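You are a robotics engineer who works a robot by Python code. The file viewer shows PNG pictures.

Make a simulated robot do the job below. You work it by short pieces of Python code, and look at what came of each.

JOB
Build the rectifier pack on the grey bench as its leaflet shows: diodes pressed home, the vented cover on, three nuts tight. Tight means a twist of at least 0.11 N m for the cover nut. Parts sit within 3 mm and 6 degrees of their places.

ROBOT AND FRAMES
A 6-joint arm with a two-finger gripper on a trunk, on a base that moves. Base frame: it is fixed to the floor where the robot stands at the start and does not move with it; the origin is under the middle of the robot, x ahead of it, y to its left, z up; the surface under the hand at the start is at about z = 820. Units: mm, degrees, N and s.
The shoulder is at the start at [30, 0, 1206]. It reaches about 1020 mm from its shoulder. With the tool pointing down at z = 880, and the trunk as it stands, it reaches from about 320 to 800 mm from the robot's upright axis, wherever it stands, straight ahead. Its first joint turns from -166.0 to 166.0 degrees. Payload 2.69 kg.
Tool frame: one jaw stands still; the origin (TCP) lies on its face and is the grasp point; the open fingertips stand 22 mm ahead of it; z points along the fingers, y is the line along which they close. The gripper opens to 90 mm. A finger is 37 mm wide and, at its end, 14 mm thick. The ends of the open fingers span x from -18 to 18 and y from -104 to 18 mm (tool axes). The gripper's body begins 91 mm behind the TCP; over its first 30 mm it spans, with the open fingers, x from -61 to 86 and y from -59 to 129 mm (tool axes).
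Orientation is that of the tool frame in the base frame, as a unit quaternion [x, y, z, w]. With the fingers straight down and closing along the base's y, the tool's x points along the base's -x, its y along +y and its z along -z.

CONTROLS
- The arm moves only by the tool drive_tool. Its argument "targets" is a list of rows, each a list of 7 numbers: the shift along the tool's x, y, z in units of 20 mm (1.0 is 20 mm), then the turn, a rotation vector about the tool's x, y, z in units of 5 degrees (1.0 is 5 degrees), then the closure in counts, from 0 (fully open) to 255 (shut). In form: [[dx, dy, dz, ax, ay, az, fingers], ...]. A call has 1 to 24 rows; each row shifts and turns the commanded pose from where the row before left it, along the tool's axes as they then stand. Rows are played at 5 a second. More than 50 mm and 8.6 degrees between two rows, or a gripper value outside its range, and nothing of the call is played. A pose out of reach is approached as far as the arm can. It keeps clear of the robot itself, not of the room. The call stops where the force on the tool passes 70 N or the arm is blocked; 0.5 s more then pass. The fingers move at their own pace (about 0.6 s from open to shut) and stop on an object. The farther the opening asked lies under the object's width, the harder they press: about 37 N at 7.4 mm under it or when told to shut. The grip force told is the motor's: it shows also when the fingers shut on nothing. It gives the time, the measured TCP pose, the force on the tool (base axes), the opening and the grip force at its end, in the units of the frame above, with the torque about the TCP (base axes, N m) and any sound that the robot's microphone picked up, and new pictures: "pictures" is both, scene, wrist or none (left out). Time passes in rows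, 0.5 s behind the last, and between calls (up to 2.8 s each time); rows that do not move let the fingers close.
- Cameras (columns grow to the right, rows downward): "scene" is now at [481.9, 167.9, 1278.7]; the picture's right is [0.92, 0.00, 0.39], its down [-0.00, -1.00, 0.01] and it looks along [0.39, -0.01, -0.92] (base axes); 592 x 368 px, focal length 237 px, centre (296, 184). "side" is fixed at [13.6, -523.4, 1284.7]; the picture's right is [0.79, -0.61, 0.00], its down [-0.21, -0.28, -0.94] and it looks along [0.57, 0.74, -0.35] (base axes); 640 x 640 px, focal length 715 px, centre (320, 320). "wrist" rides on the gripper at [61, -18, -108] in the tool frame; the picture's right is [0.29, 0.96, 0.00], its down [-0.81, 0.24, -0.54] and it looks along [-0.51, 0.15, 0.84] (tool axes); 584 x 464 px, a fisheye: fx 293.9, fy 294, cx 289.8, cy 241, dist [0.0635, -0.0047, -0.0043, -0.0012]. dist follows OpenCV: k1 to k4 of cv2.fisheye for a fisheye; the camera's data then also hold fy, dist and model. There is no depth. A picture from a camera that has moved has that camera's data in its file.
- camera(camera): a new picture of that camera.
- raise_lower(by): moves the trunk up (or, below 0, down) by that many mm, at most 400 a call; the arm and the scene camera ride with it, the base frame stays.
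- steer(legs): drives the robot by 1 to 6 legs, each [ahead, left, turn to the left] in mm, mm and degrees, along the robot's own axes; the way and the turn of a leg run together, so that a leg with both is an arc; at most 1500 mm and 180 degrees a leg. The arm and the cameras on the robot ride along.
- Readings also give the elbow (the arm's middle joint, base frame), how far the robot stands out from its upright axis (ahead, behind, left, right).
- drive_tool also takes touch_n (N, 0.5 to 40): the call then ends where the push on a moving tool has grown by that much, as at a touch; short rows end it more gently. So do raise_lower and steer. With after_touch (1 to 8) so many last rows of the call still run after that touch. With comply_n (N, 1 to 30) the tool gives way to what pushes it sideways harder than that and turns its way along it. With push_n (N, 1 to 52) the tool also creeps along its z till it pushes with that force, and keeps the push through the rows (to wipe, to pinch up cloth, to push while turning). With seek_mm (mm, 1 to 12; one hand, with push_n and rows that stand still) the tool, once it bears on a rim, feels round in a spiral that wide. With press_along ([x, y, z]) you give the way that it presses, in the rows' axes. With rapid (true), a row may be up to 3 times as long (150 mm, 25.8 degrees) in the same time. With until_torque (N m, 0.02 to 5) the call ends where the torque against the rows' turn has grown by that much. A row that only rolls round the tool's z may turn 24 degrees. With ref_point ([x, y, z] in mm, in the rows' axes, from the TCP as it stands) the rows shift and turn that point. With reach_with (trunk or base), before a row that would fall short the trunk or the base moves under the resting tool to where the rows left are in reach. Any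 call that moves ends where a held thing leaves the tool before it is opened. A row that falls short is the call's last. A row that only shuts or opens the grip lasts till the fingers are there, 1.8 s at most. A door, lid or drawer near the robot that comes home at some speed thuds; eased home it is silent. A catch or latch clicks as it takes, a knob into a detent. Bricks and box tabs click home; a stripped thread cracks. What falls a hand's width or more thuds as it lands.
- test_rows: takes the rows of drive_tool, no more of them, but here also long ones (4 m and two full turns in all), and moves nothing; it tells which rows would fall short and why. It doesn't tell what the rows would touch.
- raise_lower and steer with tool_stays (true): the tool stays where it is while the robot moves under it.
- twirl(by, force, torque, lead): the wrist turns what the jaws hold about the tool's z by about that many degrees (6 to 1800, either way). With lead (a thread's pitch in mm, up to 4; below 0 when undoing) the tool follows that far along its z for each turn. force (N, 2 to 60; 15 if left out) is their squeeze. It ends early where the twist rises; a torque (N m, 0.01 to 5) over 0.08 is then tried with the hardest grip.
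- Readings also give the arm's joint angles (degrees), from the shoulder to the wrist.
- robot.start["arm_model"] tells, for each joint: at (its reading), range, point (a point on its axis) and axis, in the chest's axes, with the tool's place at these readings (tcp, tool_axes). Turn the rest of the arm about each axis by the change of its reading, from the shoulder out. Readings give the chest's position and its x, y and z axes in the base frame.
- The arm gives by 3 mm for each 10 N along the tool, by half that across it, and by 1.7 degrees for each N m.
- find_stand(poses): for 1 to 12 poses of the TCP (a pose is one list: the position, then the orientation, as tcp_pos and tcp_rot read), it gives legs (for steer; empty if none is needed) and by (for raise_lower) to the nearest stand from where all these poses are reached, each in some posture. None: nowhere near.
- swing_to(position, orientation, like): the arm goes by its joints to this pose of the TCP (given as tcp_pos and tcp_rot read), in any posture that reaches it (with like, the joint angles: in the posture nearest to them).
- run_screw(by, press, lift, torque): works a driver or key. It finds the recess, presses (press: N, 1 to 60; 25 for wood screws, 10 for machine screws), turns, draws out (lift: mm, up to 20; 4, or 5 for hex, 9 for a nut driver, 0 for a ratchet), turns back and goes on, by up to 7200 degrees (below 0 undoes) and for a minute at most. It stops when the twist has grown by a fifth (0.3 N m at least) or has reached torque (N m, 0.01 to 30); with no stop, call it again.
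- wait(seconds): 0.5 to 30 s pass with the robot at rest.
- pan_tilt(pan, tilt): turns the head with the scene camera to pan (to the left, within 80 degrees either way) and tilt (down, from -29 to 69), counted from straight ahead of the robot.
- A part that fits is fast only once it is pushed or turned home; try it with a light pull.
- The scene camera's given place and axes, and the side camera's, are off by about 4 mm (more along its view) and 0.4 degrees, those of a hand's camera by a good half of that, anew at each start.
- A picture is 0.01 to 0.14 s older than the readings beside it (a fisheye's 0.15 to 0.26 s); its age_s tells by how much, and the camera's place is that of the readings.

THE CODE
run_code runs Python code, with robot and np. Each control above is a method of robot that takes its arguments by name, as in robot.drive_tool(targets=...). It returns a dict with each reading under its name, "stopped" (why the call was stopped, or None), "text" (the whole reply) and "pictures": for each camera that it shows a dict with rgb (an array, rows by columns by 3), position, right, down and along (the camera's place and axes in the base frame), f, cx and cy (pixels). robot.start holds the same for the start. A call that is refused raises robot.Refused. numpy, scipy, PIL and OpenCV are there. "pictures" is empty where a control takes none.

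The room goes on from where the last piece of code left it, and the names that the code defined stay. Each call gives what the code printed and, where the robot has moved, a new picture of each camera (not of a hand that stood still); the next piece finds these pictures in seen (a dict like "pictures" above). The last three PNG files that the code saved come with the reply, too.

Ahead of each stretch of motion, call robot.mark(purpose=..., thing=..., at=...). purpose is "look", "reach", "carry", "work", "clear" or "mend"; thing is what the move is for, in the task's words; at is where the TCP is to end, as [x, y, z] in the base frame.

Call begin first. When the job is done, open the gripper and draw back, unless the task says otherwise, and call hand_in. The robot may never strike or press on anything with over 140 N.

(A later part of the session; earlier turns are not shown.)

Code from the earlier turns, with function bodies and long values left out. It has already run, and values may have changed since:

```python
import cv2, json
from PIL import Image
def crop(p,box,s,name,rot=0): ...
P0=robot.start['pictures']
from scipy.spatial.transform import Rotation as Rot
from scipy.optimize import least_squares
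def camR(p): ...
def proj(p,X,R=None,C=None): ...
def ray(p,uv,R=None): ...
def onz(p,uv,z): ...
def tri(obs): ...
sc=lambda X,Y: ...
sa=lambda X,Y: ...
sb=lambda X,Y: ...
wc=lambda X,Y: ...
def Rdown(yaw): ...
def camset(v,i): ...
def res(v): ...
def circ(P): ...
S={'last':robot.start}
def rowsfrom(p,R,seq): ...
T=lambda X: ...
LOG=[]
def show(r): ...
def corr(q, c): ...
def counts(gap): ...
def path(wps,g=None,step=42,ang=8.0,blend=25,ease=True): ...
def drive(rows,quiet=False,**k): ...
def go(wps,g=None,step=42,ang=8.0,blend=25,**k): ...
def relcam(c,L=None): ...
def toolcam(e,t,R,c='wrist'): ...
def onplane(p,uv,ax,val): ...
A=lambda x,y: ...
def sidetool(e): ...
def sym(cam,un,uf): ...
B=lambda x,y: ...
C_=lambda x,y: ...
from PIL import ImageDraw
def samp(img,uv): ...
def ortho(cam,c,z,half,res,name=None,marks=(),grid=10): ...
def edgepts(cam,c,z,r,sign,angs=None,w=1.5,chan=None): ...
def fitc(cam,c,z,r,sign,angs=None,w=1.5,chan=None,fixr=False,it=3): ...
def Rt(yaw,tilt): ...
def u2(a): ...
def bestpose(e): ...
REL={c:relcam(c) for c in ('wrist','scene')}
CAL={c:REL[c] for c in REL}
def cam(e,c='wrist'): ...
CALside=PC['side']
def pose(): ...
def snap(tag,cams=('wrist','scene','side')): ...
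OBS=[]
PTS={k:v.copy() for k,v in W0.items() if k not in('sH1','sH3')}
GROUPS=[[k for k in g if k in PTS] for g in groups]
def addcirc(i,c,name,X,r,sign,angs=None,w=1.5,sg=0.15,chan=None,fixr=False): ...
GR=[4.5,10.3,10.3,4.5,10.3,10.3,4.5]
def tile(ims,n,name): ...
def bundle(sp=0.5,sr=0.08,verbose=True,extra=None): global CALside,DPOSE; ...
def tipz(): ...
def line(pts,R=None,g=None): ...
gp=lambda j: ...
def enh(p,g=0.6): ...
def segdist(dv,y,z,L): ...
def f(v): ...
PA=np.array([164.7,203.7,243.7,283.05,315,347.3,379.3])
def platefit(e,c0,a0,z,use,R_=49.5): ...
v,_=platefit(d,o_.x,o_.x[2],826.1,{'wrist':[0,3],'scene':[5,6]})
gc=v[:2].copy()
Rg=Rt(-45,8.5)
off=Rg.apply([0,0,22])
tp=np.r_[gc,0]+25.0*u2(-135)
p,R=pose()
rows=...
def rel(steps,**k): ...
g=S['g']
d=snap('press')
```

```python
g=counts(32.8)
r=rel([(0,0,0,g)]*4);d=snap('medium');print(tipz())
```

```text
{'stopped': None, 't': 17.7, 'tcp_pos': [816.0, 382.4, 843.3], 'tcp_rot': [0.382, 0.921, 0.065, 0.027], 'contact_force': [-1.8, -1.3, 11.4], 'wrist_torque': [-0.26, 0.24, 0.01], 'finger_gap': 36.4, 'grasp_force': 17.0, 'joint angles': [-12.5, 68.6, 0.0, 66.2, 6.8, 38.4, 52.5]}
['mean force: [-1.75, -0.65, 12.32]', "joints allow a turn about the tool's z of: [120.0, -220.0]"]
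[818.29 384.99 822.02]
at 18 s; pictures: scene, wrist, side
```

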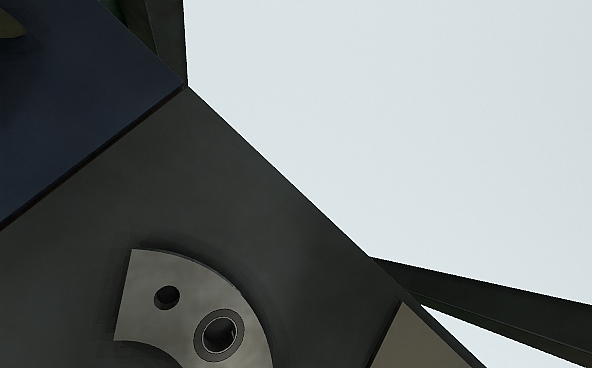

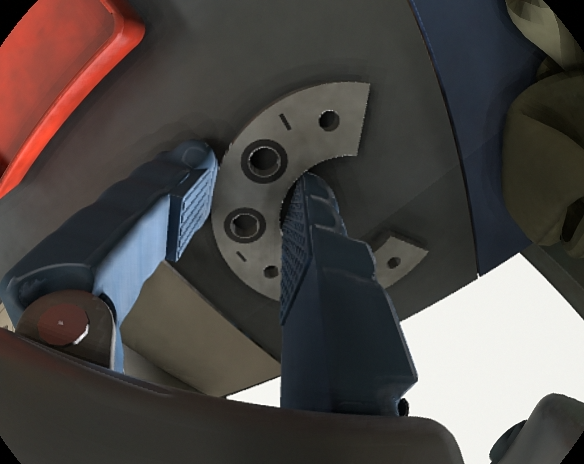

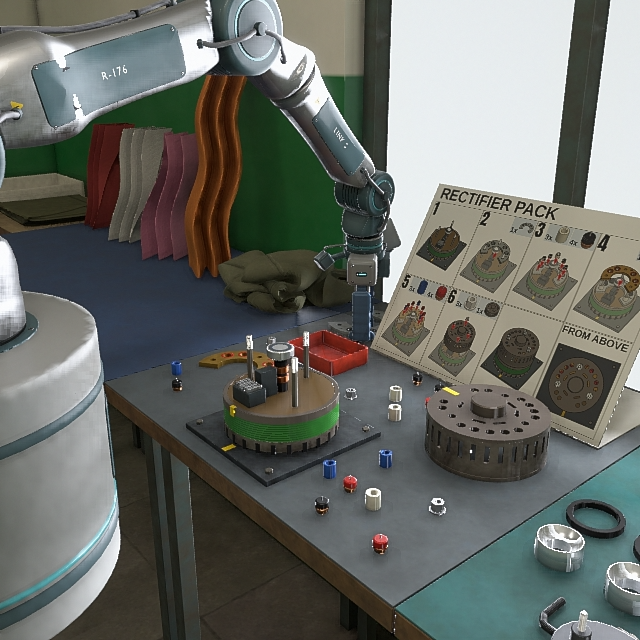

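```python
robot.mark(purpose='carry',thing='grey plate',at=[507,148,962])
r=rel([(0,0,3,g),(0,0,3,g),(0,0,3,g),(0,0,3,g),(0,0,0,g),(0,0,0,g)]);d=snap('lift1');print(tipz())
crop(d['wrist'],(170,60,450,320),4,'a.png')
```

```text
{'stopped': None, 't': 19.0, 'tcp_pos': [816.2, 382.0, 849.8], 'tcp_rot': [0.382, 0.921, 0.07, 0.029], 'contact_force': [-0.5, 0.0, -1.0], 'wrist_torque': [0.01, 0.01, 0.02], 'finger_gap': 36.4, 'grasp_force': 16.8, 'joint angles': [-12.4, 67.4, 0.0, 67.6, 7.6, 37.7, 51.7]}
['mean force: [0.3, -0.47, -0.9]', "joints allow a turn about the tool's z of: [120.0, -220.0]"]
[819.05 384.55 828.07]
at 19 s; pictures: scene, wrist, side, a.png
```

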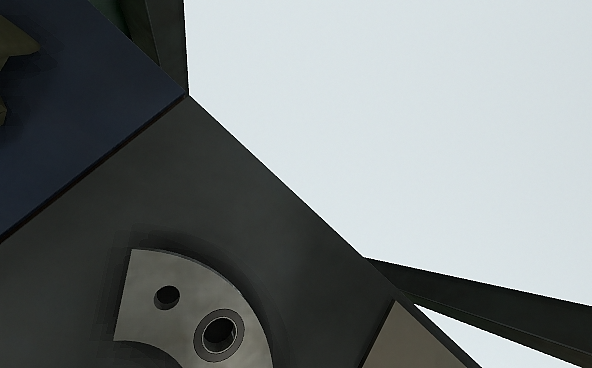

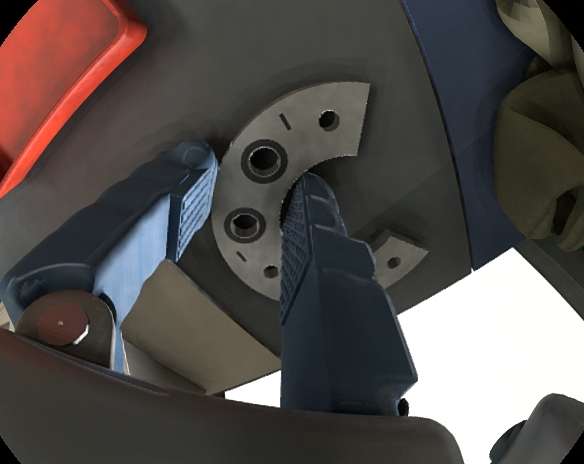

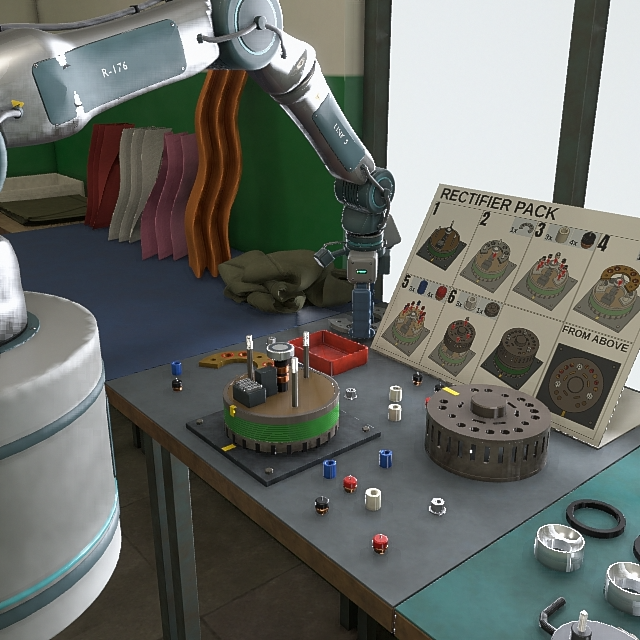

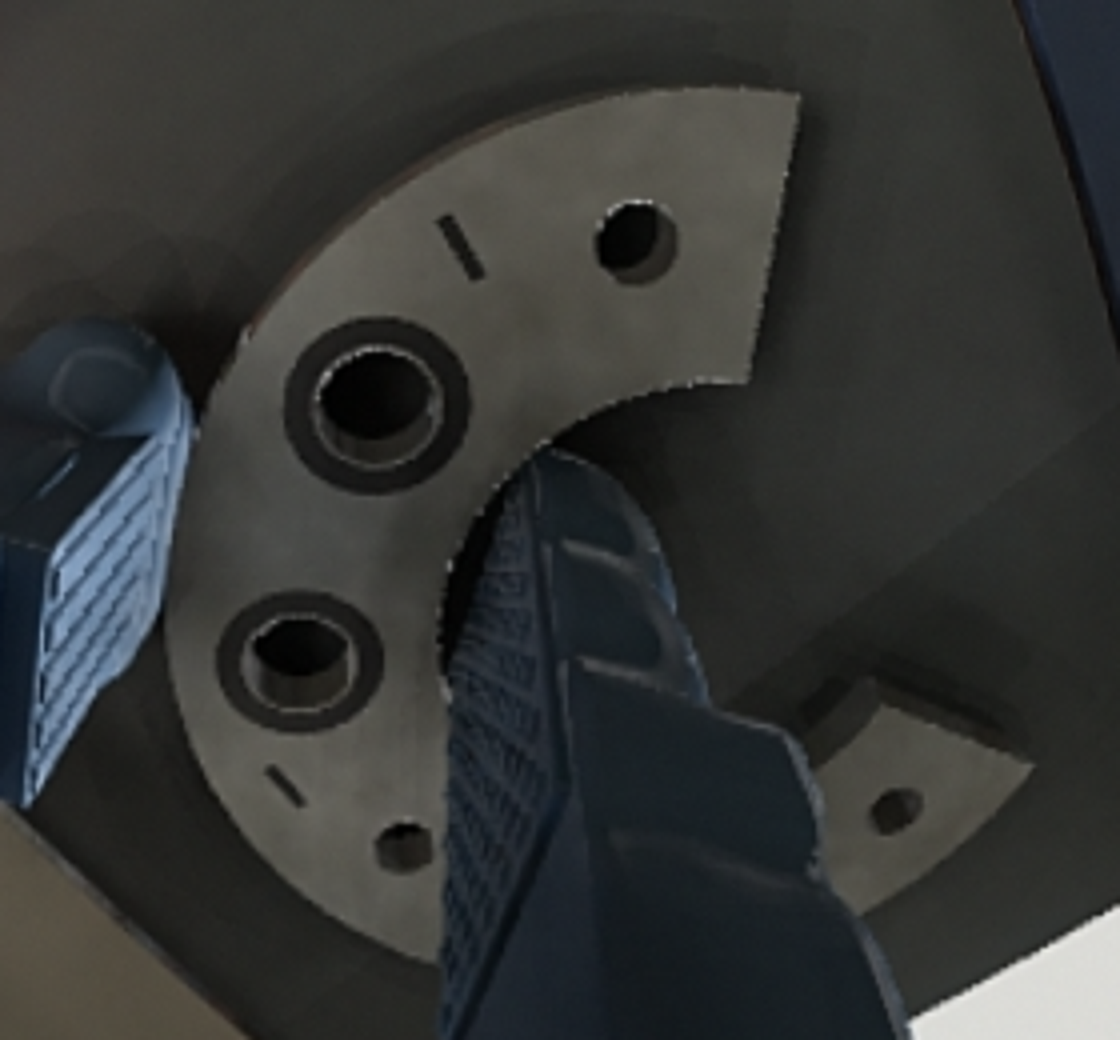

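```python
def holeuv(e,c0,a0,z,use,R_=49.5,pr=False):
    out={}
    for cname,js in use.items():
        q=cam(e,cname)
        for j in js:
            X=np.r_[c0[:2],z]+R_*u2(PA[j]+a0);f=fitc(q,X,z,GR[j],1,w=1.5);out[(cname,j)]=proj(q,np.r_[f[0],z])[0]
            if pr:print(cname,j,f[0],round(f[1],2),round(f[2],2))
    return out
use={'wrist':[0,1,2,3,6],'scene':[5,6]}
e=LOG[-2];q=cam(e)
P2=np.array([onz(q,u,826.1)[:2] for u in [(170+636/4,60+242/4),(170+404/4,60+848/4)]])
v=least_squares(lambda v:(np.array([v[:2]+49.5*u2(PA[j]+v[2])[:2] for j in (0,3)])-P2).ravel(),[*gc,0]).x
U0=holeuv(e,v,v[2],826.1,use,pr=True)
p_,R_=bestpose(e);Tc=R_.inv().apply(np.r_[v[:2],826.1]-p_);TR=R_.inv()*Rot.from_euler('z',v[2],degrees=True)
def inhand(e,Tc,TR,use):
    U={}
    for cname,js in use.items():
        q=toolcam(e,*CAL[cname],cname);Rp=TR.inv()
        q=toolcam(e,Rp.apply(CAL[cname][0]-Tc),Rp*CAL[cname][1],cname)
        for j in js:
            X=49.5*u2(PA[j]);f=fitc(q,X,0,GR[j],1,w=1.5);U[(cname,j)]=proj(q,np.r_[f[0],0])[0]
    return U
r=robot.wait(seconds=2);S['last']=r;show(r);d=snap('wait')
U1=inhand(LOG[-2],Tc,TR,use);U2=inhand(d,Tc,TR,use)
for k in U0:print(k,U0[k],U1[k]-U0[k],U2[k]-U1[k])
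```

```text
wrist 0 [790.7  417.78] 4.52 0.06
wrist 1 [792.74 384.51] 10.4 0.05
wrist 2 [816.09 359.65] 10.38 0.05
wrist 3 [849.1  355.57] 4.45 0.16
wrist 6 [885.75 420.13] 4.35 0.21
scene 5 [885.92 392.79] 10.41 0.05
scene 6 [884.99 420.09] 4.61 0.04
{'stopped': None, 't': 21.0, 'tcp_pos': [816.2, 382.0, 849.9], 'tcp_rot': [0.382, 0.921, 0.071, 0.029], 'contact_force': [0.9, 0.6, -2.3], 'wrist_torque': [0.02, 0.04, -0.02], 'finger_gap': 36.4, 'grasp_force': 16.7, 'joint angles': [-12.4, 67.4, 0.0, 67.6, 7.6, 37.7, 51.7]}
['mean force: [0.01, 0.05, -1.3]']
('wrist', 0) [329.46 121.31] [-0.03  0.03] [0.04 0.04]
('wrist', 1) [264.3  162.13] [ 0.05 -0.01] [0.   0.01]
('wrist', 2) [245.05 226.2 ] [0.02 0.01] [0.   0.03]
('wrist', 3) [271.54 271.98] [-0.31  0.25] [-0.04  0.05]
('wrist', 6) [394.29 262.41] [-0.03  0.06] [-0.  0.]
('scene', 5) [220.04 334.99] [-0.01  0.02] [-0.02 -0.02]
('scene', 6) [167.08 297.87] [-0.04  0.05] [ 0.02 -0.06]
at 21 s; pictures: scene, wrist, side
```

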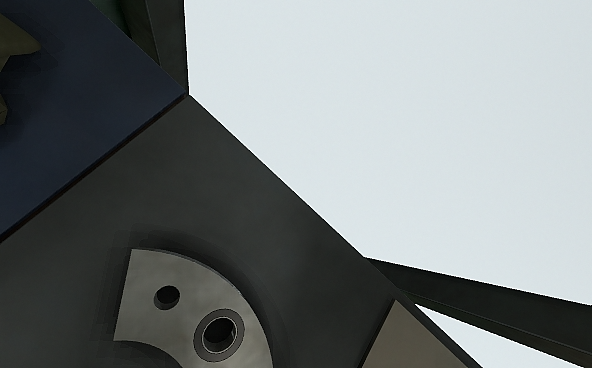

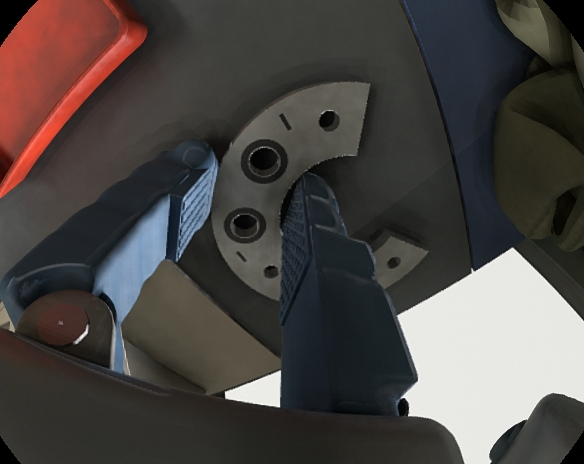

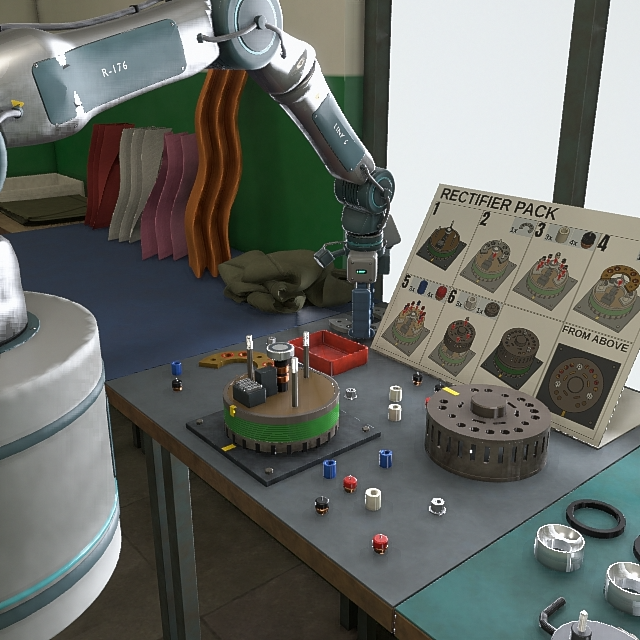

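```python
def fitinhand(U,Tc,TR):
    def f(v):
        Rr=Rot.from_rotvec(np.radians(v[3:]))*TR;r=[]
        for (c,j),uv in U.items():
            r+=list((proj(toolcam(P0,*CAL[c],c),Tc+v[:3]+Rr.apply(49.5*u2(PA[j])))[0]-uv)/0.2)
        return np.r_[r,v[:3]/3,v[3:]/1.0]
    o=least_squares(f,np.zeros(6),loss='soft_l1');print('inhand',o.x,np.round(o.fun*.2,2));return Tc+o.x[:3],Rot.from_rotvec(np.radians(o.x[3:]))*TR
Tc1,TR1=fitinhand(U2,Tc,TR)
def toolfor(c3,yaw,Tc,TR):
    R=Rot.from_euler('z',yaw,degrees=True)*TR.inv();return np.array(c3,float)-R.apply(Tc),R
HC=circ([PTS[k] for k in('SL','SR','SF')])[0];print(HC,[np.degrees(np.arctan2(*(PTS[k][:2]-HC)[::-1])) for k in('SR','SF','SL')])
wps=[toolfor(c3,y,Tc,TR) for c3,y in [((815,402,890),0),((680,340,975),30),((HC[0]+10,HC[1]+8,978),88),((HC[0],HC[1],962),90.2)]]
rows=path(wps,g,step=26,ang=6,blend=35);print(len(rows),robot.test_rows(targets=rows[:24])['text'])
r=drive(rows);d=snap('overStuds');print(tipz())
```

```text
inhand [ 0.16  0.22 -0.68  0.1   0.08 -0.08] [-0.05 -0.01  0.14  0.1   0.07 -0.08  0.48 -0.02 -0.07 -0.2   0.83 -0.01 -0.05  0.71  0.01  0.01 -0.05  0.02  0.02 -0.02]
[489.3  167.09] [np.float64(-105.24884230673632), np.float64(13.209065276341402), np.float64(110.09370577403739)]
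21 every row is in reach
{'stopped': None, 't': 26.3, 'tcp_pos': [511.7, 144.8, 979.7], 'tcp_rot': [-0.389, 0.919, 0.063, -0.025], 'contact_force': [0.7, -0.5, -0.3], 'wrist_torque': [-0.03, 0.04, 0.01], 'finger_gap': 36.4, 'grasp_force': 16.7, 'joint angles': [12.0, 28.9, 0.0, 126.7, 8.3, 31.1, -65.3]}
["joints allow a turn about the tool's z of: [230.0, -100.0]"]
[509.22 147.34 958.17]
at 26 s; pictures: scene, wrist, side
```

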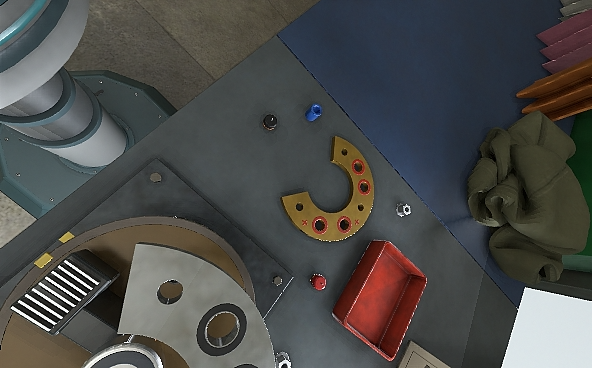

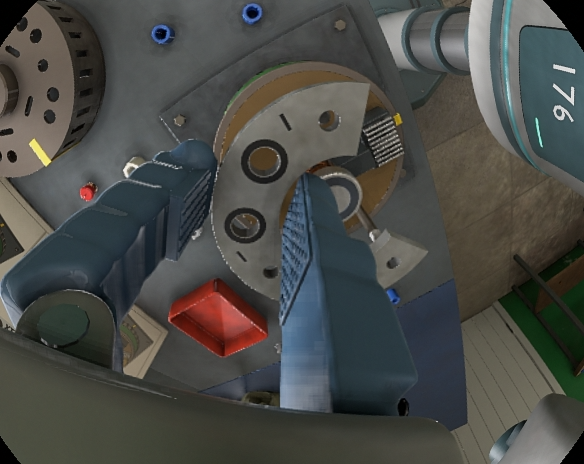

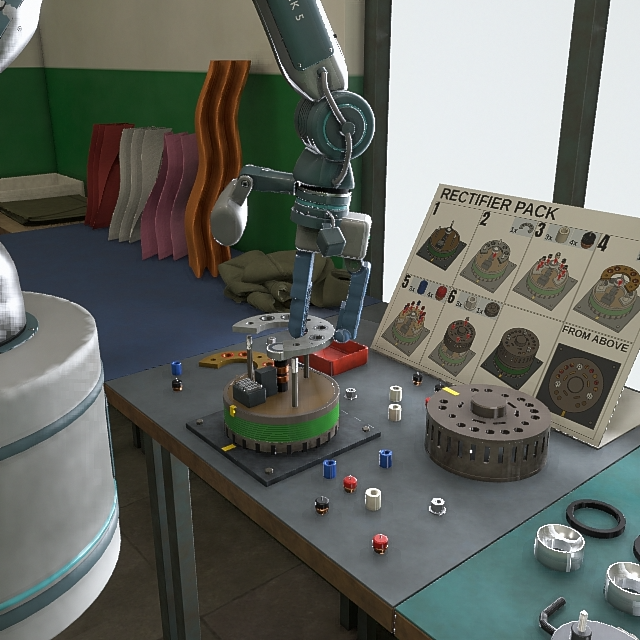

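```python
def ov(e,c,box,sc_,name=None,pts={},circles=(),gam=None):
    q=cam(e,c);a=enh(q,gam) if gam else q['rgb']
    I=Image.fromarray(a).crop(box);I=I.resize((int(I.width*sc_),int(I.height*sc_)),Image.BICUBIC);D=ImageDraw.Draw(I)
    for k,X in pts.items():
        u=(proj(q,X)[0]-box[:2])*sc_;D.line([u[0]-5,u[1],u[0]+5,u[1]],fill='magenta');D.line([u[0],u[1]-5,u[0],u[1]+5],fill='magenta');D.text((u[0]+6,u[1]+4),k,fill='yellow')
    for X,r_,col in circles:
        U=(proj(q,np.array(X)+r_*np.array([u2(a_) for a_ in range(0,361,10)]))-box[:2])*sc_;D.line([tuple(u) for u in U],fill=col)
    if name:I.save(name)
    return I
pts={k:v for k,v in PTS.items() if k[0]!='g' or k[1] in 'HE'}
ov(d,'wrist',(130,0,440,320),4,'a.png',pts)
ov(d,'scene',(0,90,430,368),3.3,'b.png',pts)
ov(d,'side',(215,295,375,415),9,'c.png',pts)
print(inhand(d,Tc,TR,use))
```

```text
{('wrist', 0): array([329.12, 121.26]), ('wrist', 1): array([264.6 , 162.19]), ('wrist', 2): array([245.27, 226.25]), ('wrist', 3): array([270.94, 272.15]), ('wrist', 6): array([393.05, 263.36]), ('scene', 5): array([222.69, 329.19]), ('scene', 6): array([170.4 , 292.26])}
at 26 s; pictures: a.png, b.png, c.png
```

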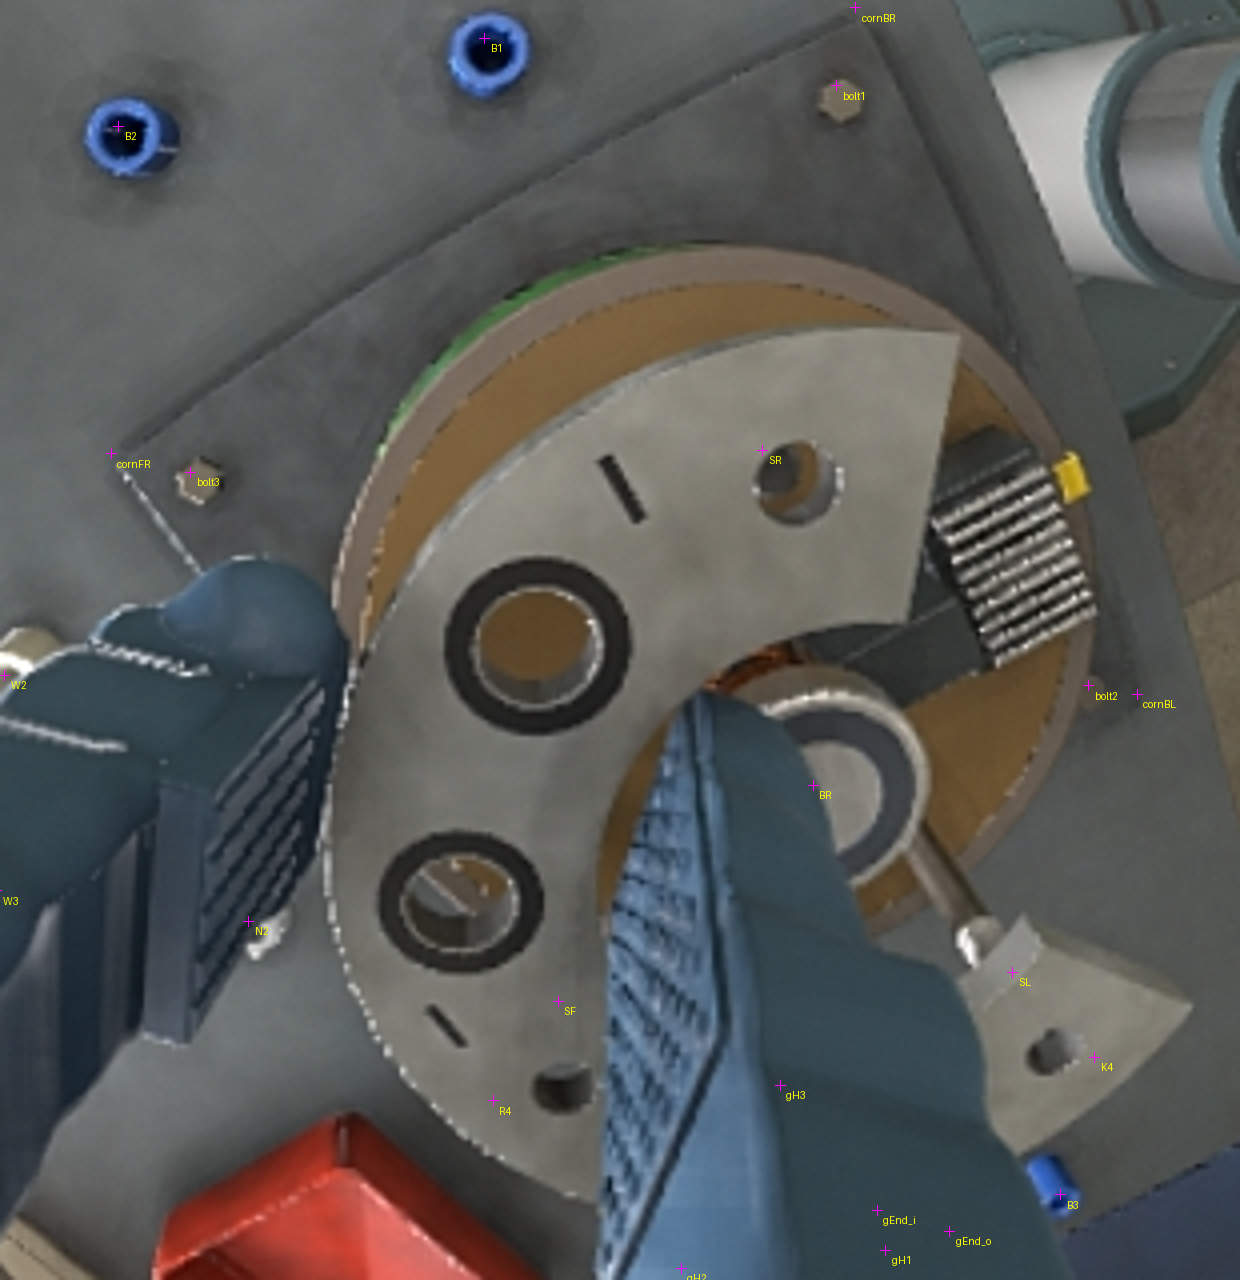

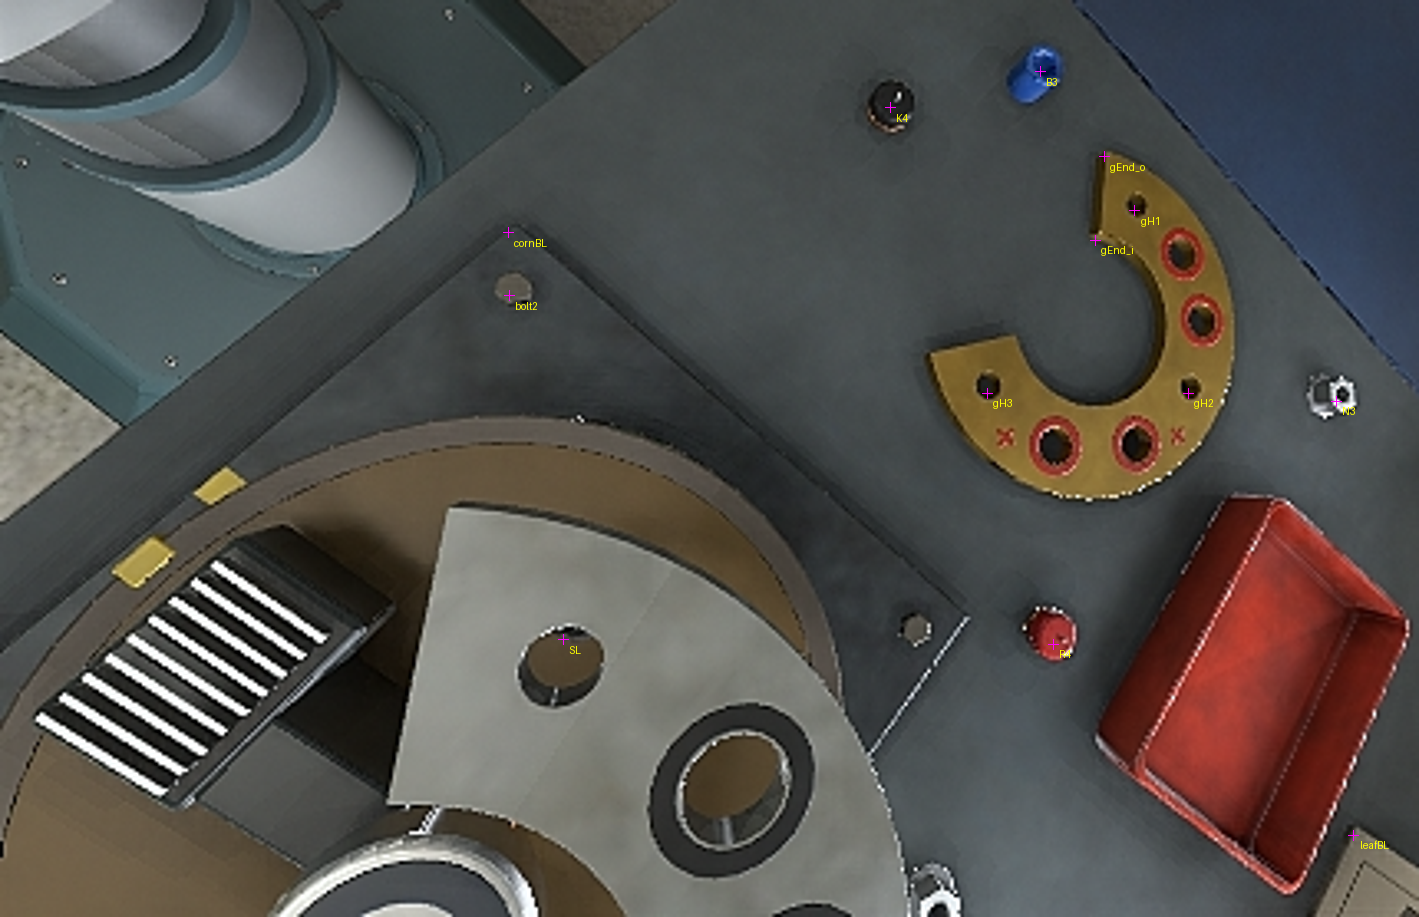

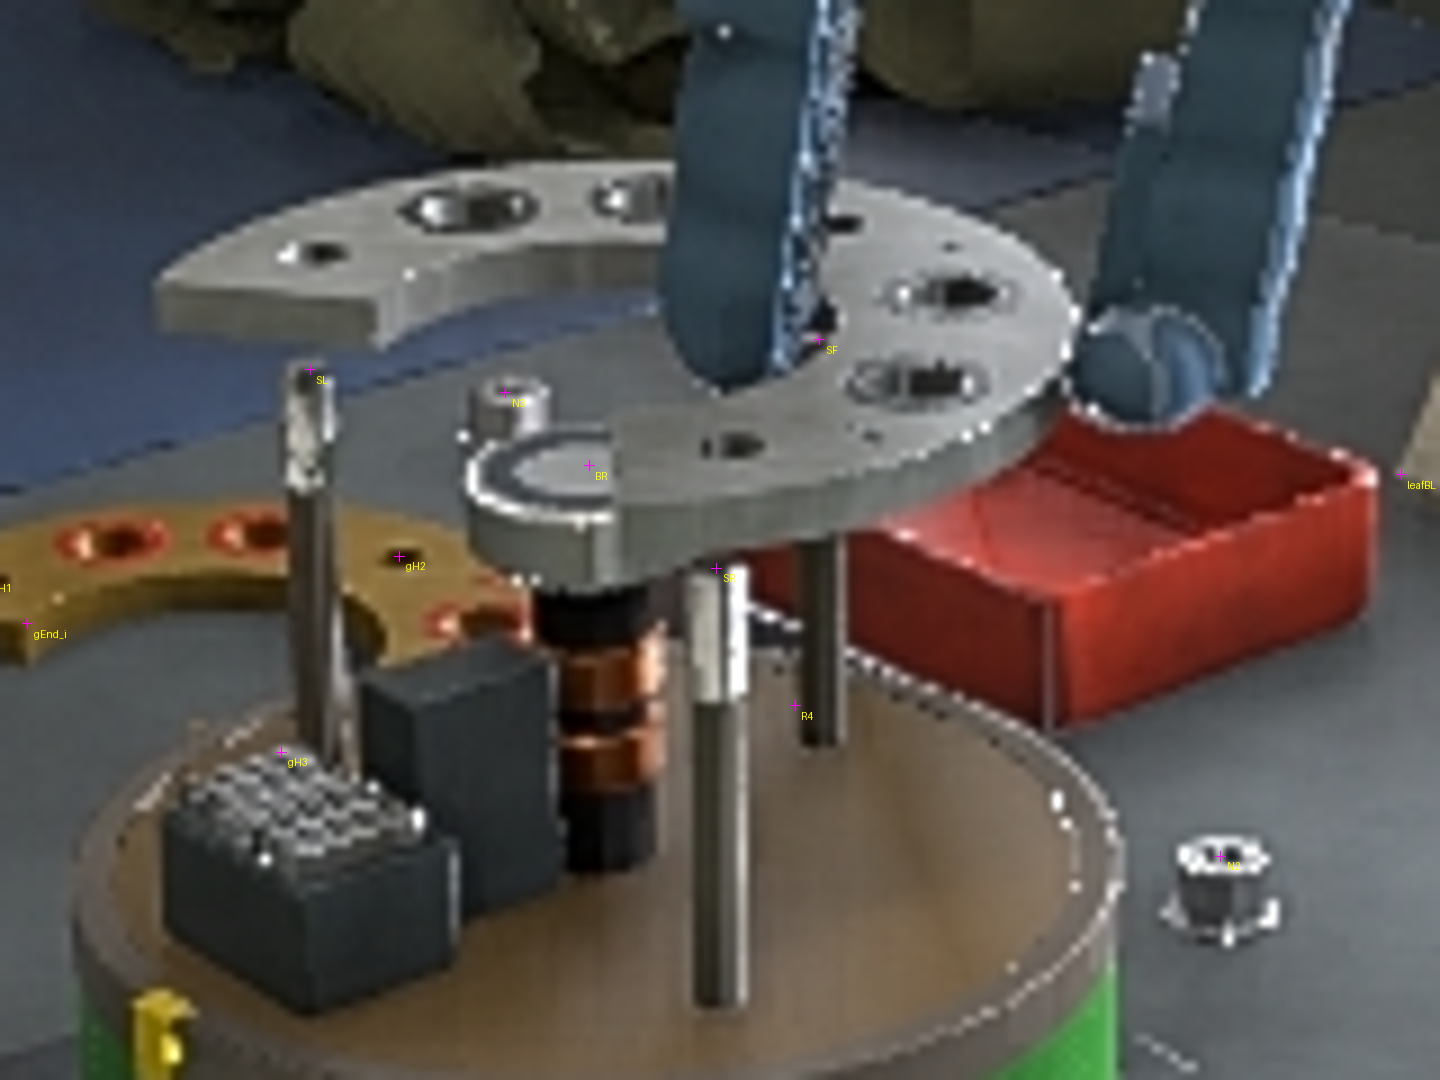

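```python
for e in LOG:
    Rr=e['R'].inv()*Rot.from_matrix(camR(e['scene']));Rw_=e['R'].inv()*Rot.from_matrix(camR(e['wrist']))
    print(e['tag'],e['r']['head pan, tilt'],e['R'].inv().apply(e['scene']['position']-e['p'])-REL['scene'][0],np.degrees((Rr*REL['scene'][1].inv()).as_rotvec()),'|',e['R'].inv().apply(e['wrist']['position']-e['p'])-REL['wrist'][0],np.degrees((Rw_*REL['wrist'][1].inv()).as_rotvec()))
a=LOG[-2]['wrist']['rgb'];b_=d['wrist']['rgb']
tile([Image.fromarray(x).crop((350,215,440,305)).resize((720,720),Image.BICUBIC) for x in (a,b_)],2,'a.png')
tile([Image.fromarray(x).crop((480,380,584,464)).resize((728,588),Image.BICUBIC) for x in (a,b_)],2,'b.png')
```

```text
start [-22.8, 0.5] [-0.5   0.11  1.02] [ 0.03 -0.08 -0.  ] | [-0.37  0.38  1.54] [ 0.09 -0.02  0.  ]
afterSteer [-22.8, 0.5] [ 0.5   0.35 -0.01] [-0.04  0.01  0.  ] | [ 0.43  0.16 -0.12] [-0.07 -0.06 -0.1 ]
aboveGrey [-22.8, 0.5] [ 0.   -0.45 -1.01] [ 0.01  0.07 -0.  ] | [-0.06 -0.54 -1.42] [-0.03  0.08  0.09]
preGrey [-22.8, 0.5] [ 0.91 -0.83 -0.49] [ 0.01 -0.   -0.05] | [ 0.54 -0.01 -0.09] [-0.03  0.03 -0.05]
touchGrey [-22.8, 0.5] [-0.68  0.46 -0.73] [-0.02 -0.03  0.06] | [-0.48  1.61 -0.55] [-0.08 -0.04 -0.  ]
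gripGrey [-22.8, 0.5] [-0.1  -0.85 -0.55] [-0.11 -0.13  0.15] | [1.26 0.84 0.7 ] [-0.13 -0.07  0.18]
touchGrey2 [-22.8, 0.5] [ 0.21  0.01 -0.35] [0.05 0.01 0.07] | [ 0.56  2.52 -0.15] [-0.02  0.06  0.12]
lightGrip [-22.8, 0.5] [-0.67 -0.06 -0.68] [-0.03 -0.09  0.15] | [ 0.46  1.59 -0.68] [-0.03 -0.11  0.09]
press [-22.8, 0.5] [-0.07  0.11 -0.78] [-0.04 -0.17 -0.07] | [ 1.21  1.11 -0.53] [-0.01 -0.09 -0.04]
medium [-22.8, 0.5] [-0.43  0.11 -0.62] [ 0.02 -0.11  0.07] | [ 1.2   1.31 -0.64] [ 0.05 -0.04  0.1 ]
lift1 [-22.8, 0.5] [0.22 0.48 0.43] [ 0.06 -0.02  0.04] | [-0.77  0.97 -0.25] [-0.06 -0.03 -0.06]
wait [-22.8, 0.5] [0.28 0.62 0.62] [ 0.16 -0.07  0.03] | [-0.68  1.17 -0.24] [ 0.05 -0.08 -0.06]
overStuds [-22.8, 0.5] [-0.6  -0.36 -0.42] [-0.07  0.04 -0.04] | [ 0.21  1.89 -0.27] [-0.12  0.14  0.08]
at 26 s; pictures: a.png, b.png
```

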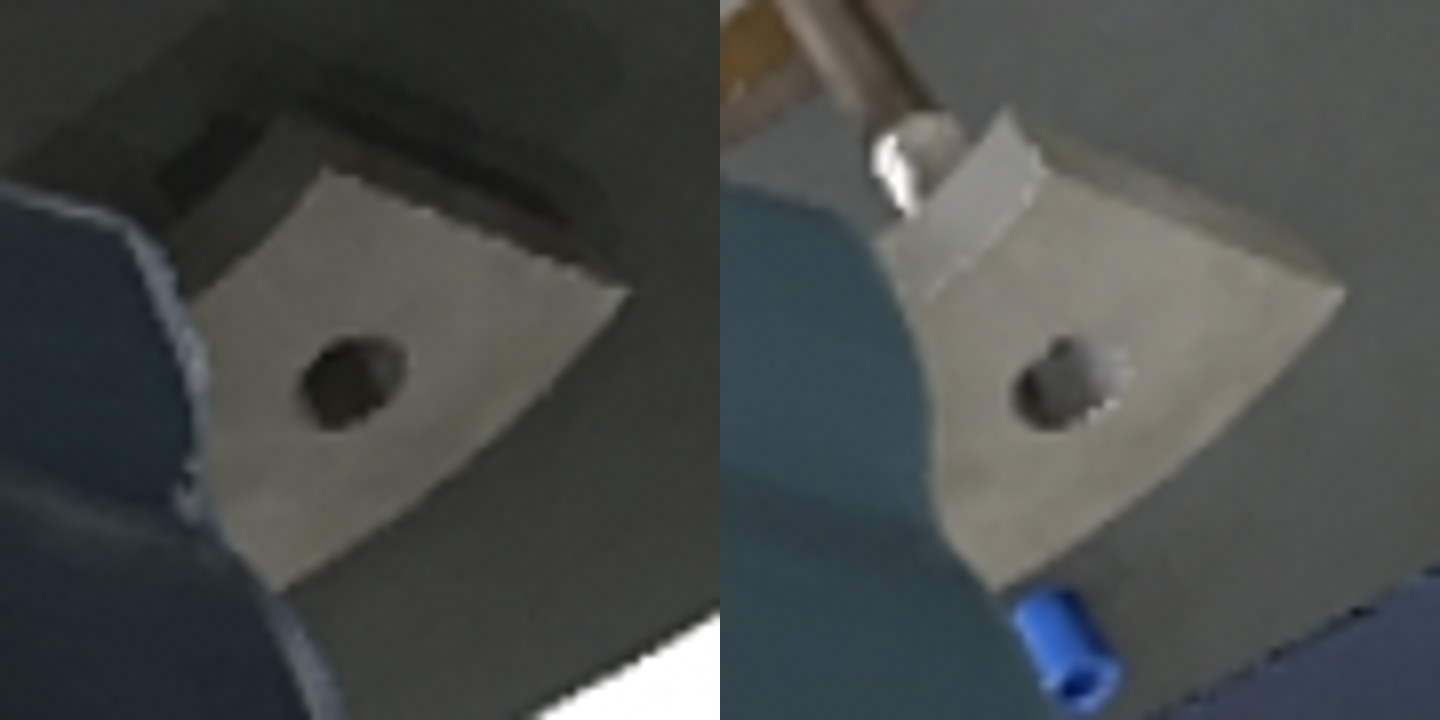

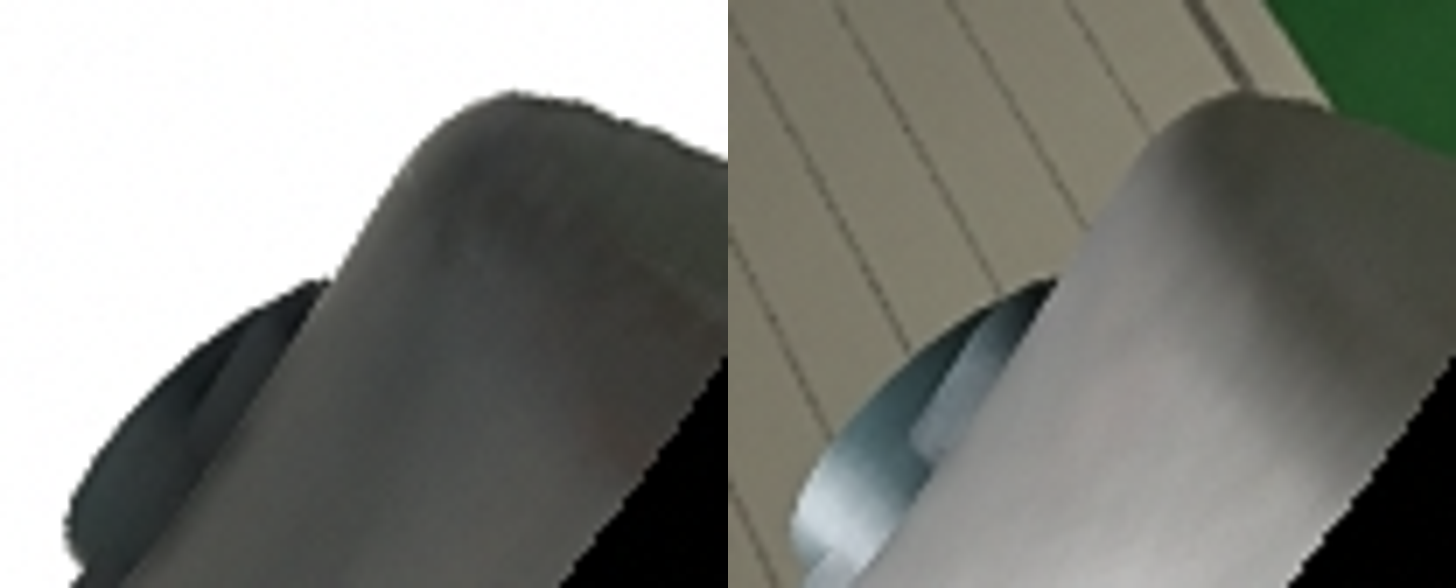

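```python
CALW={'scene':np.zeros(6)}
DPOSE={}
def cam(e,c='wrist',dp=False):
    if c=='side': return dict(CALside,rgb=e['side']['rgb'])
    p,R=bestpose(e)
    if dp:
        w=DPOSE.get([id(x) for x in LOG].index(id(e)),np.zeros(6));p=p+w[:3];R=Rot.from_rotvec(np.radians(w[3:]))*R
    w=CALW.get(c,np.zeros(6))
    return toolcam(e,p+R.apply(CAL[c][0])+w[:3],Rot.from_rotvec(np.radians(w[3:]))*R*CAL[c][1],c)
NP=24
def bundle(sp=0.45,sr=0.07,verbose=True,extra=None):
    global CALside,DPOSE
    nm=sorted({o[2] for o in OBS});ix={k:i for i,k in enumerate(nm)};sn=sorted({o[0] for o in OBS if o[1]!='side' or o[2][0]=='h'});sx={k:i for i,k in enumerate(sn)}
    BP={i:bestpose(LOG[i]) for i in sn};n0=NP+6*len(sn);hand=np.array([k[0]=='h' for k in nm])
    by={}
    for o in OBS:by.setdefault((o[0],o[1]) if (o[1]!='side' or o[2][0]=='h') else (0,'side'),[]).append(o)
    by={k:(np.array([ix[o[2]] for o in v]),np.array([o[3] for o in v]),np.array([o[4] for o in v])[:,None]) for k,v in by.items()}
    G=[[ix[k] for k in g if k in ix] for g in GROUPS];G=[g for g in G if len(g)>1]
    rv=lambda a:cv2.Rodrigues(np.radians(np.array(a,float)))[0]
    RM={c:REL[c][1].as_matrix() for c in REL};BM={i:BP[i][1].as_matrix() for i in sn};Rs0=camR(P0['side'])
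    def mounts(v): return {'wrist':(REL['wrist'][0]+v[0:3],rv(v[3:6])@RM['wrist']),'scene':(REL['scene'][0]+v[6:9],rv(v[9:12])@RM['scene'])}
    def f(v,det=False):
        X=v[n0:].reshape(-1,3);M=mounts(v);r=[];D={}
        for (i,c),(ii,uv,sg) in by.items():
            w=v[NP+6*sx[i]:NP+6+6*sx[i]];Rt_=rv(w[3:])@BM[i];pt=BP[i][0]+w[:3]
            if c=='side':R=rv(v[15:18])@Rs0;C=P0['side']['position']+v[12:15]
            else:
                R=Rt_@M[c][1];C=pt+Rt_@M[c][0]
                if c=='scene':R=rv(v[21:24])@R;C=C+v[18:21]
            Y=np.where(hand[ii][:,None],X[ii]@Rt_.T+pt,X[ii])
            e=proj(P0[c],Y,R,C)-uv;D[(i,c)]=e;r.append((e/sg).ravel())
        if det:return D
        r.append(v[:NP]/np.array([2.3]*3+[.25]*3+[3]*3+[.3]*3+[4]*3+[.4]*3+[3]*3+[.3]*3))
        r.append((v[NP:n0].reshape(-1,6)/np.array([sp]*3+[sr]*3)).ravel())
        for g in G:r.append((X[g,2]-X[g,2].mean())/0.1)
        if extra:r.append(extra(lambda k:X[ix[k]],M))
        return np.concatenate(r)
    o=least_squares(f,np.r_[np.zeros(n0),np.array([PTS[k] for k in nm]).ravel()],loss='soft_l1',f_scale=2,max_nfev=30)
    v=o.x;CAL.update({c:(m[0],Rot.from_matrix(m[1])) for c,m in mounts(v).items()});CALW['scene']=v[18:24]
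    for k in nm:PTS[k]=v[n0:].reshape(-1,3)[ix[k]]
    R=rv(v[15:18])@Rs0;CALside=dict(P0['side'],position=P0['side']['position']+v[12:15],right=R[:,0],down=R[:,1],along=R[:,2])
    DPOSE={i:v[NP+6*sx[i]:NP+6+6*sx[i]] for i in sn}
    if verbose:
        sd=np.sqrt(np.diag(np.linalg.pinv(o.jac.T@o.jac)))
        print('mounts (wrist, scene, side, scene-world)\n',v[:NP].reshape(4,6),'\nsd\n',sd[:NP].reshape(4,6))
        for i in sn[-6:]:print(i,LOG[i]['tag'],DPOSE[i])
        print({k:round(float(np.sqrt((e**2).mean())),2) for k,e in f(v,True).items()})
    return o
def addobs(i,c,name,uv,sg=0.4):
    OBS[:]=[o for o in OBS if not(o[0]==i and o[1]==c and o[2]==name)];OBS.append((i,c,name,np.array(uv,float),sg))
i=len(LOG)-1;print(i)
Wc=lambda x,y:(130+x/4,y/4);Sc=lambda x,y:(x/3.3,90+y/3.3);Sd=lambda x,y:(215+x/9,295+y/9)
for k,u in dict(B1=(489,52),B2=(123,136),bolt1=(841,101),bolt3=(199,483),B3=(1056,1199),cornFR=(121,465)).items():addobs(i,'wrist',k,Wc(*u),0.4)
for k,u in dict(B3=(1043,65),gH1=(1136,205),gH2=(1190,387),gH3=(988,385),bolt2=(513,287),R4=(1054,635),K4=(893,101),N3=(1343,395),gEnd_o=(1106,150),gEnd_i=(1099,234),leafBL=(1354,828)).items():addobs(i,'scene',k,Sc(*u),0.4)
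U3=inhand(d,Tc,TR,use)
for j in range(7):PTS[f'h{j}']=Tc+TR.apply(49.5*u2(PA[j]))
for (c,j),uv in U2.items():addobs(11,c,f'h{j}',uv,0.15 if (c,j) not in [('wrist',6),('wrist',3)] else 0.4)
for (c,j),uv in U3.items():
    if (c,j)!=('wrist',6):addobs(i,c,f'h{j}',uv,0.15 if (c,j)!=('wrist',3) else 0.4)
for j,u in {0:(732,446),1:(919,383),2:(947,294),3:(835,222),5:(472,209),6:(313,253)}.items():addobs(i,'side',f'h{j}',Sd(*u),0.3)
def extra(X,M):
    r=[]
    for a,b in [(0,1),(0,2),(0,3),(0,6),(1,3),(1,6),(2,5),(2,6),(3,5),(3,6),(5,6),(1,2),(2,3),(0,5)]:
        r.append((np.linalg.norm(X(f'h{a}')-X(f'h{b}'))-np.linalg.norm(X(f'g{a}')-X(f'g{b}')))/0.1)
    n=TR.apply([0,0,1]);zz=np.array([n@X(f'h{j}') for j in (0,1,2,3,5,6)]);r+=list((zz-zz.mean())/0.2)
    for a,b,k,l in [(0,3,'SR','SF'),(3,6,'SF','SL'),(0,6,'SR','SL'),(0,3,'gH3','gH2'),(3,6,'gH2','gH1'),(0,6,'gH3','gH1')]:
        r.append((np.linalg.norm(X(f'g{a}')-X(f'g{b}'))-np.linalg.norm(X(k)-X(l)))/0.1)
    return np.array(r)
GROUPS[:]=[g_ for g_ in GROUPS if 'gH1' not in g_ and 'g0' not in g_]+[['gH1','gH2','gH3','gEnd_o','gEnd_i']+[f'g{j}' for j in range(7)]]
o=bundle(extra=extra)
def studs():
    c,r=circ([PTS[k] for k in('SL','SR','SF')]);return c,r,[float(np.degrees(np.arctan2(*(PTS[k][:2]-c)[::-1]))) for k in('SR','SF','SL')],PTS['SL'][2]
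print(studs(),PTS['BR'],PTS['g0'])
p,R=bestpose(d);w=DPOSE[i];R=Rot.from_rotvec(np.radians(w[3:]))*R;p=p+w[:3]
for j,k in [(0,'SR'),(3,'SF'),(6,'SL')]:print(k,p+R.apply(PTS[f'h{j}'])-PTS[k])
```

```text
12
mounts (wrist, scene, side, scene-world)
 [[-0.5   1.06 -2.4  -0.36 -0.18  0.03]
 [ 3.73  5.32 -1.13  0.35 -0.02 -0.01]
 [ 0.85  1.94 -0.99  0.16 -0.09 -0.36]
 [ 1.46 -1.59  0.79  0.4   0.03  0.02]] 
sd
 [[0.66 0.61 1.74 0.09 0.09 0.11]
 [0.86 0.72 1.92 0.14 0.15 0.2 ]
 [1.58 1.82 2.06 0.07 0.08 0.09]
 [0.29 0.28 1.44 0.14 0.13 0.2 ]]
1 afterSteer [-0.    0.02  0.01  0.   -0.   -0.  ]
2 aboveGrey [ 0.12  0.39  0.01  0.01  0.   -0.01]
3 preGrey [-0.18 -0.34 -0.17  0.    0.02  0.09]
4 touchGrey [ 0.02  0.02  0.15 -0.   -0.02 -0.06]
11 wait [-0. -0. -0. -0. -0. -0.]
12 overStuds [-0.07 -0.52 -0.14 -0.    0.01 -0.01]
{(0, 'scene'): 0.36, (0, 'side'): 0.26, (0, 'wrist'): 0.44, (2, 'wrist'): 0.07, (3, 'wrist'): 0.15, (3, 'scene'): 0.05, (2, 'scene'): 0.03, (1, 'scene'): 0.14, (4, 'wrist'): 0.04, (4, 'scene'): 0.02, (12, 'wrist'): 0.32, (12, 'scene'): 0.21, (11, 'wrist'): 0.18, (11, 'scene'): 0.04, (12, 'side'): 0.25}
(array([488.16, 167.86]), np.float64(49.98588150338807), [-105.0597052873079, 13.210315011431032, 109.43350561821289], np.float64(944.668962092186)) [487.99 168.23 940.68] [789.71 416.82 827.15]
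SR [ 0.81 -1.61 18.27]
SF [ 0.92 -1.69 18.4 ]
SL [ 0.96 -1.56 18.23]
at 26 s; pictures: none, as the robot has not moved
```

```python
HC=studs()[0];zb=PTS['BR'][2]
qw=cam(d,'wrist',True);qs=cam(d,'scene',True)
tile([ortho(q_,HC,zb,24,0.08,None,[(HC[0],HC[1],r_,'lime') for r_ in (9,14,17.5)]) for q_ in (qw,qs)],2,'a.png')
# housing top height from the side view: stud feet
for k,u in dict(SR=Sd(721,1000),SF=Sd(823,740)).items():
    zs=np.arange(870,895,0.1);U=proj(CALside,np.c_[np.tile(PTS[k][:2],(len(zs),1)),zs]);j=np.argmin(np.linalg.norm(U-u,axis=1));print(k,zs[j],U[j]-u)
tile([ortho(q_,HC,882,80,0.25,None,[(HC[0],HC[1],r_,'lime') for r_ in (70,)]) for q_ in (qw,qs)],2,'b.png')
```

```text
SR 880.9000000000025 [ 0.52 -0.01]
SF 880.7000000000024 [ 0.16 -0.02]
at 26 s; pictures: a.png, b.png
```

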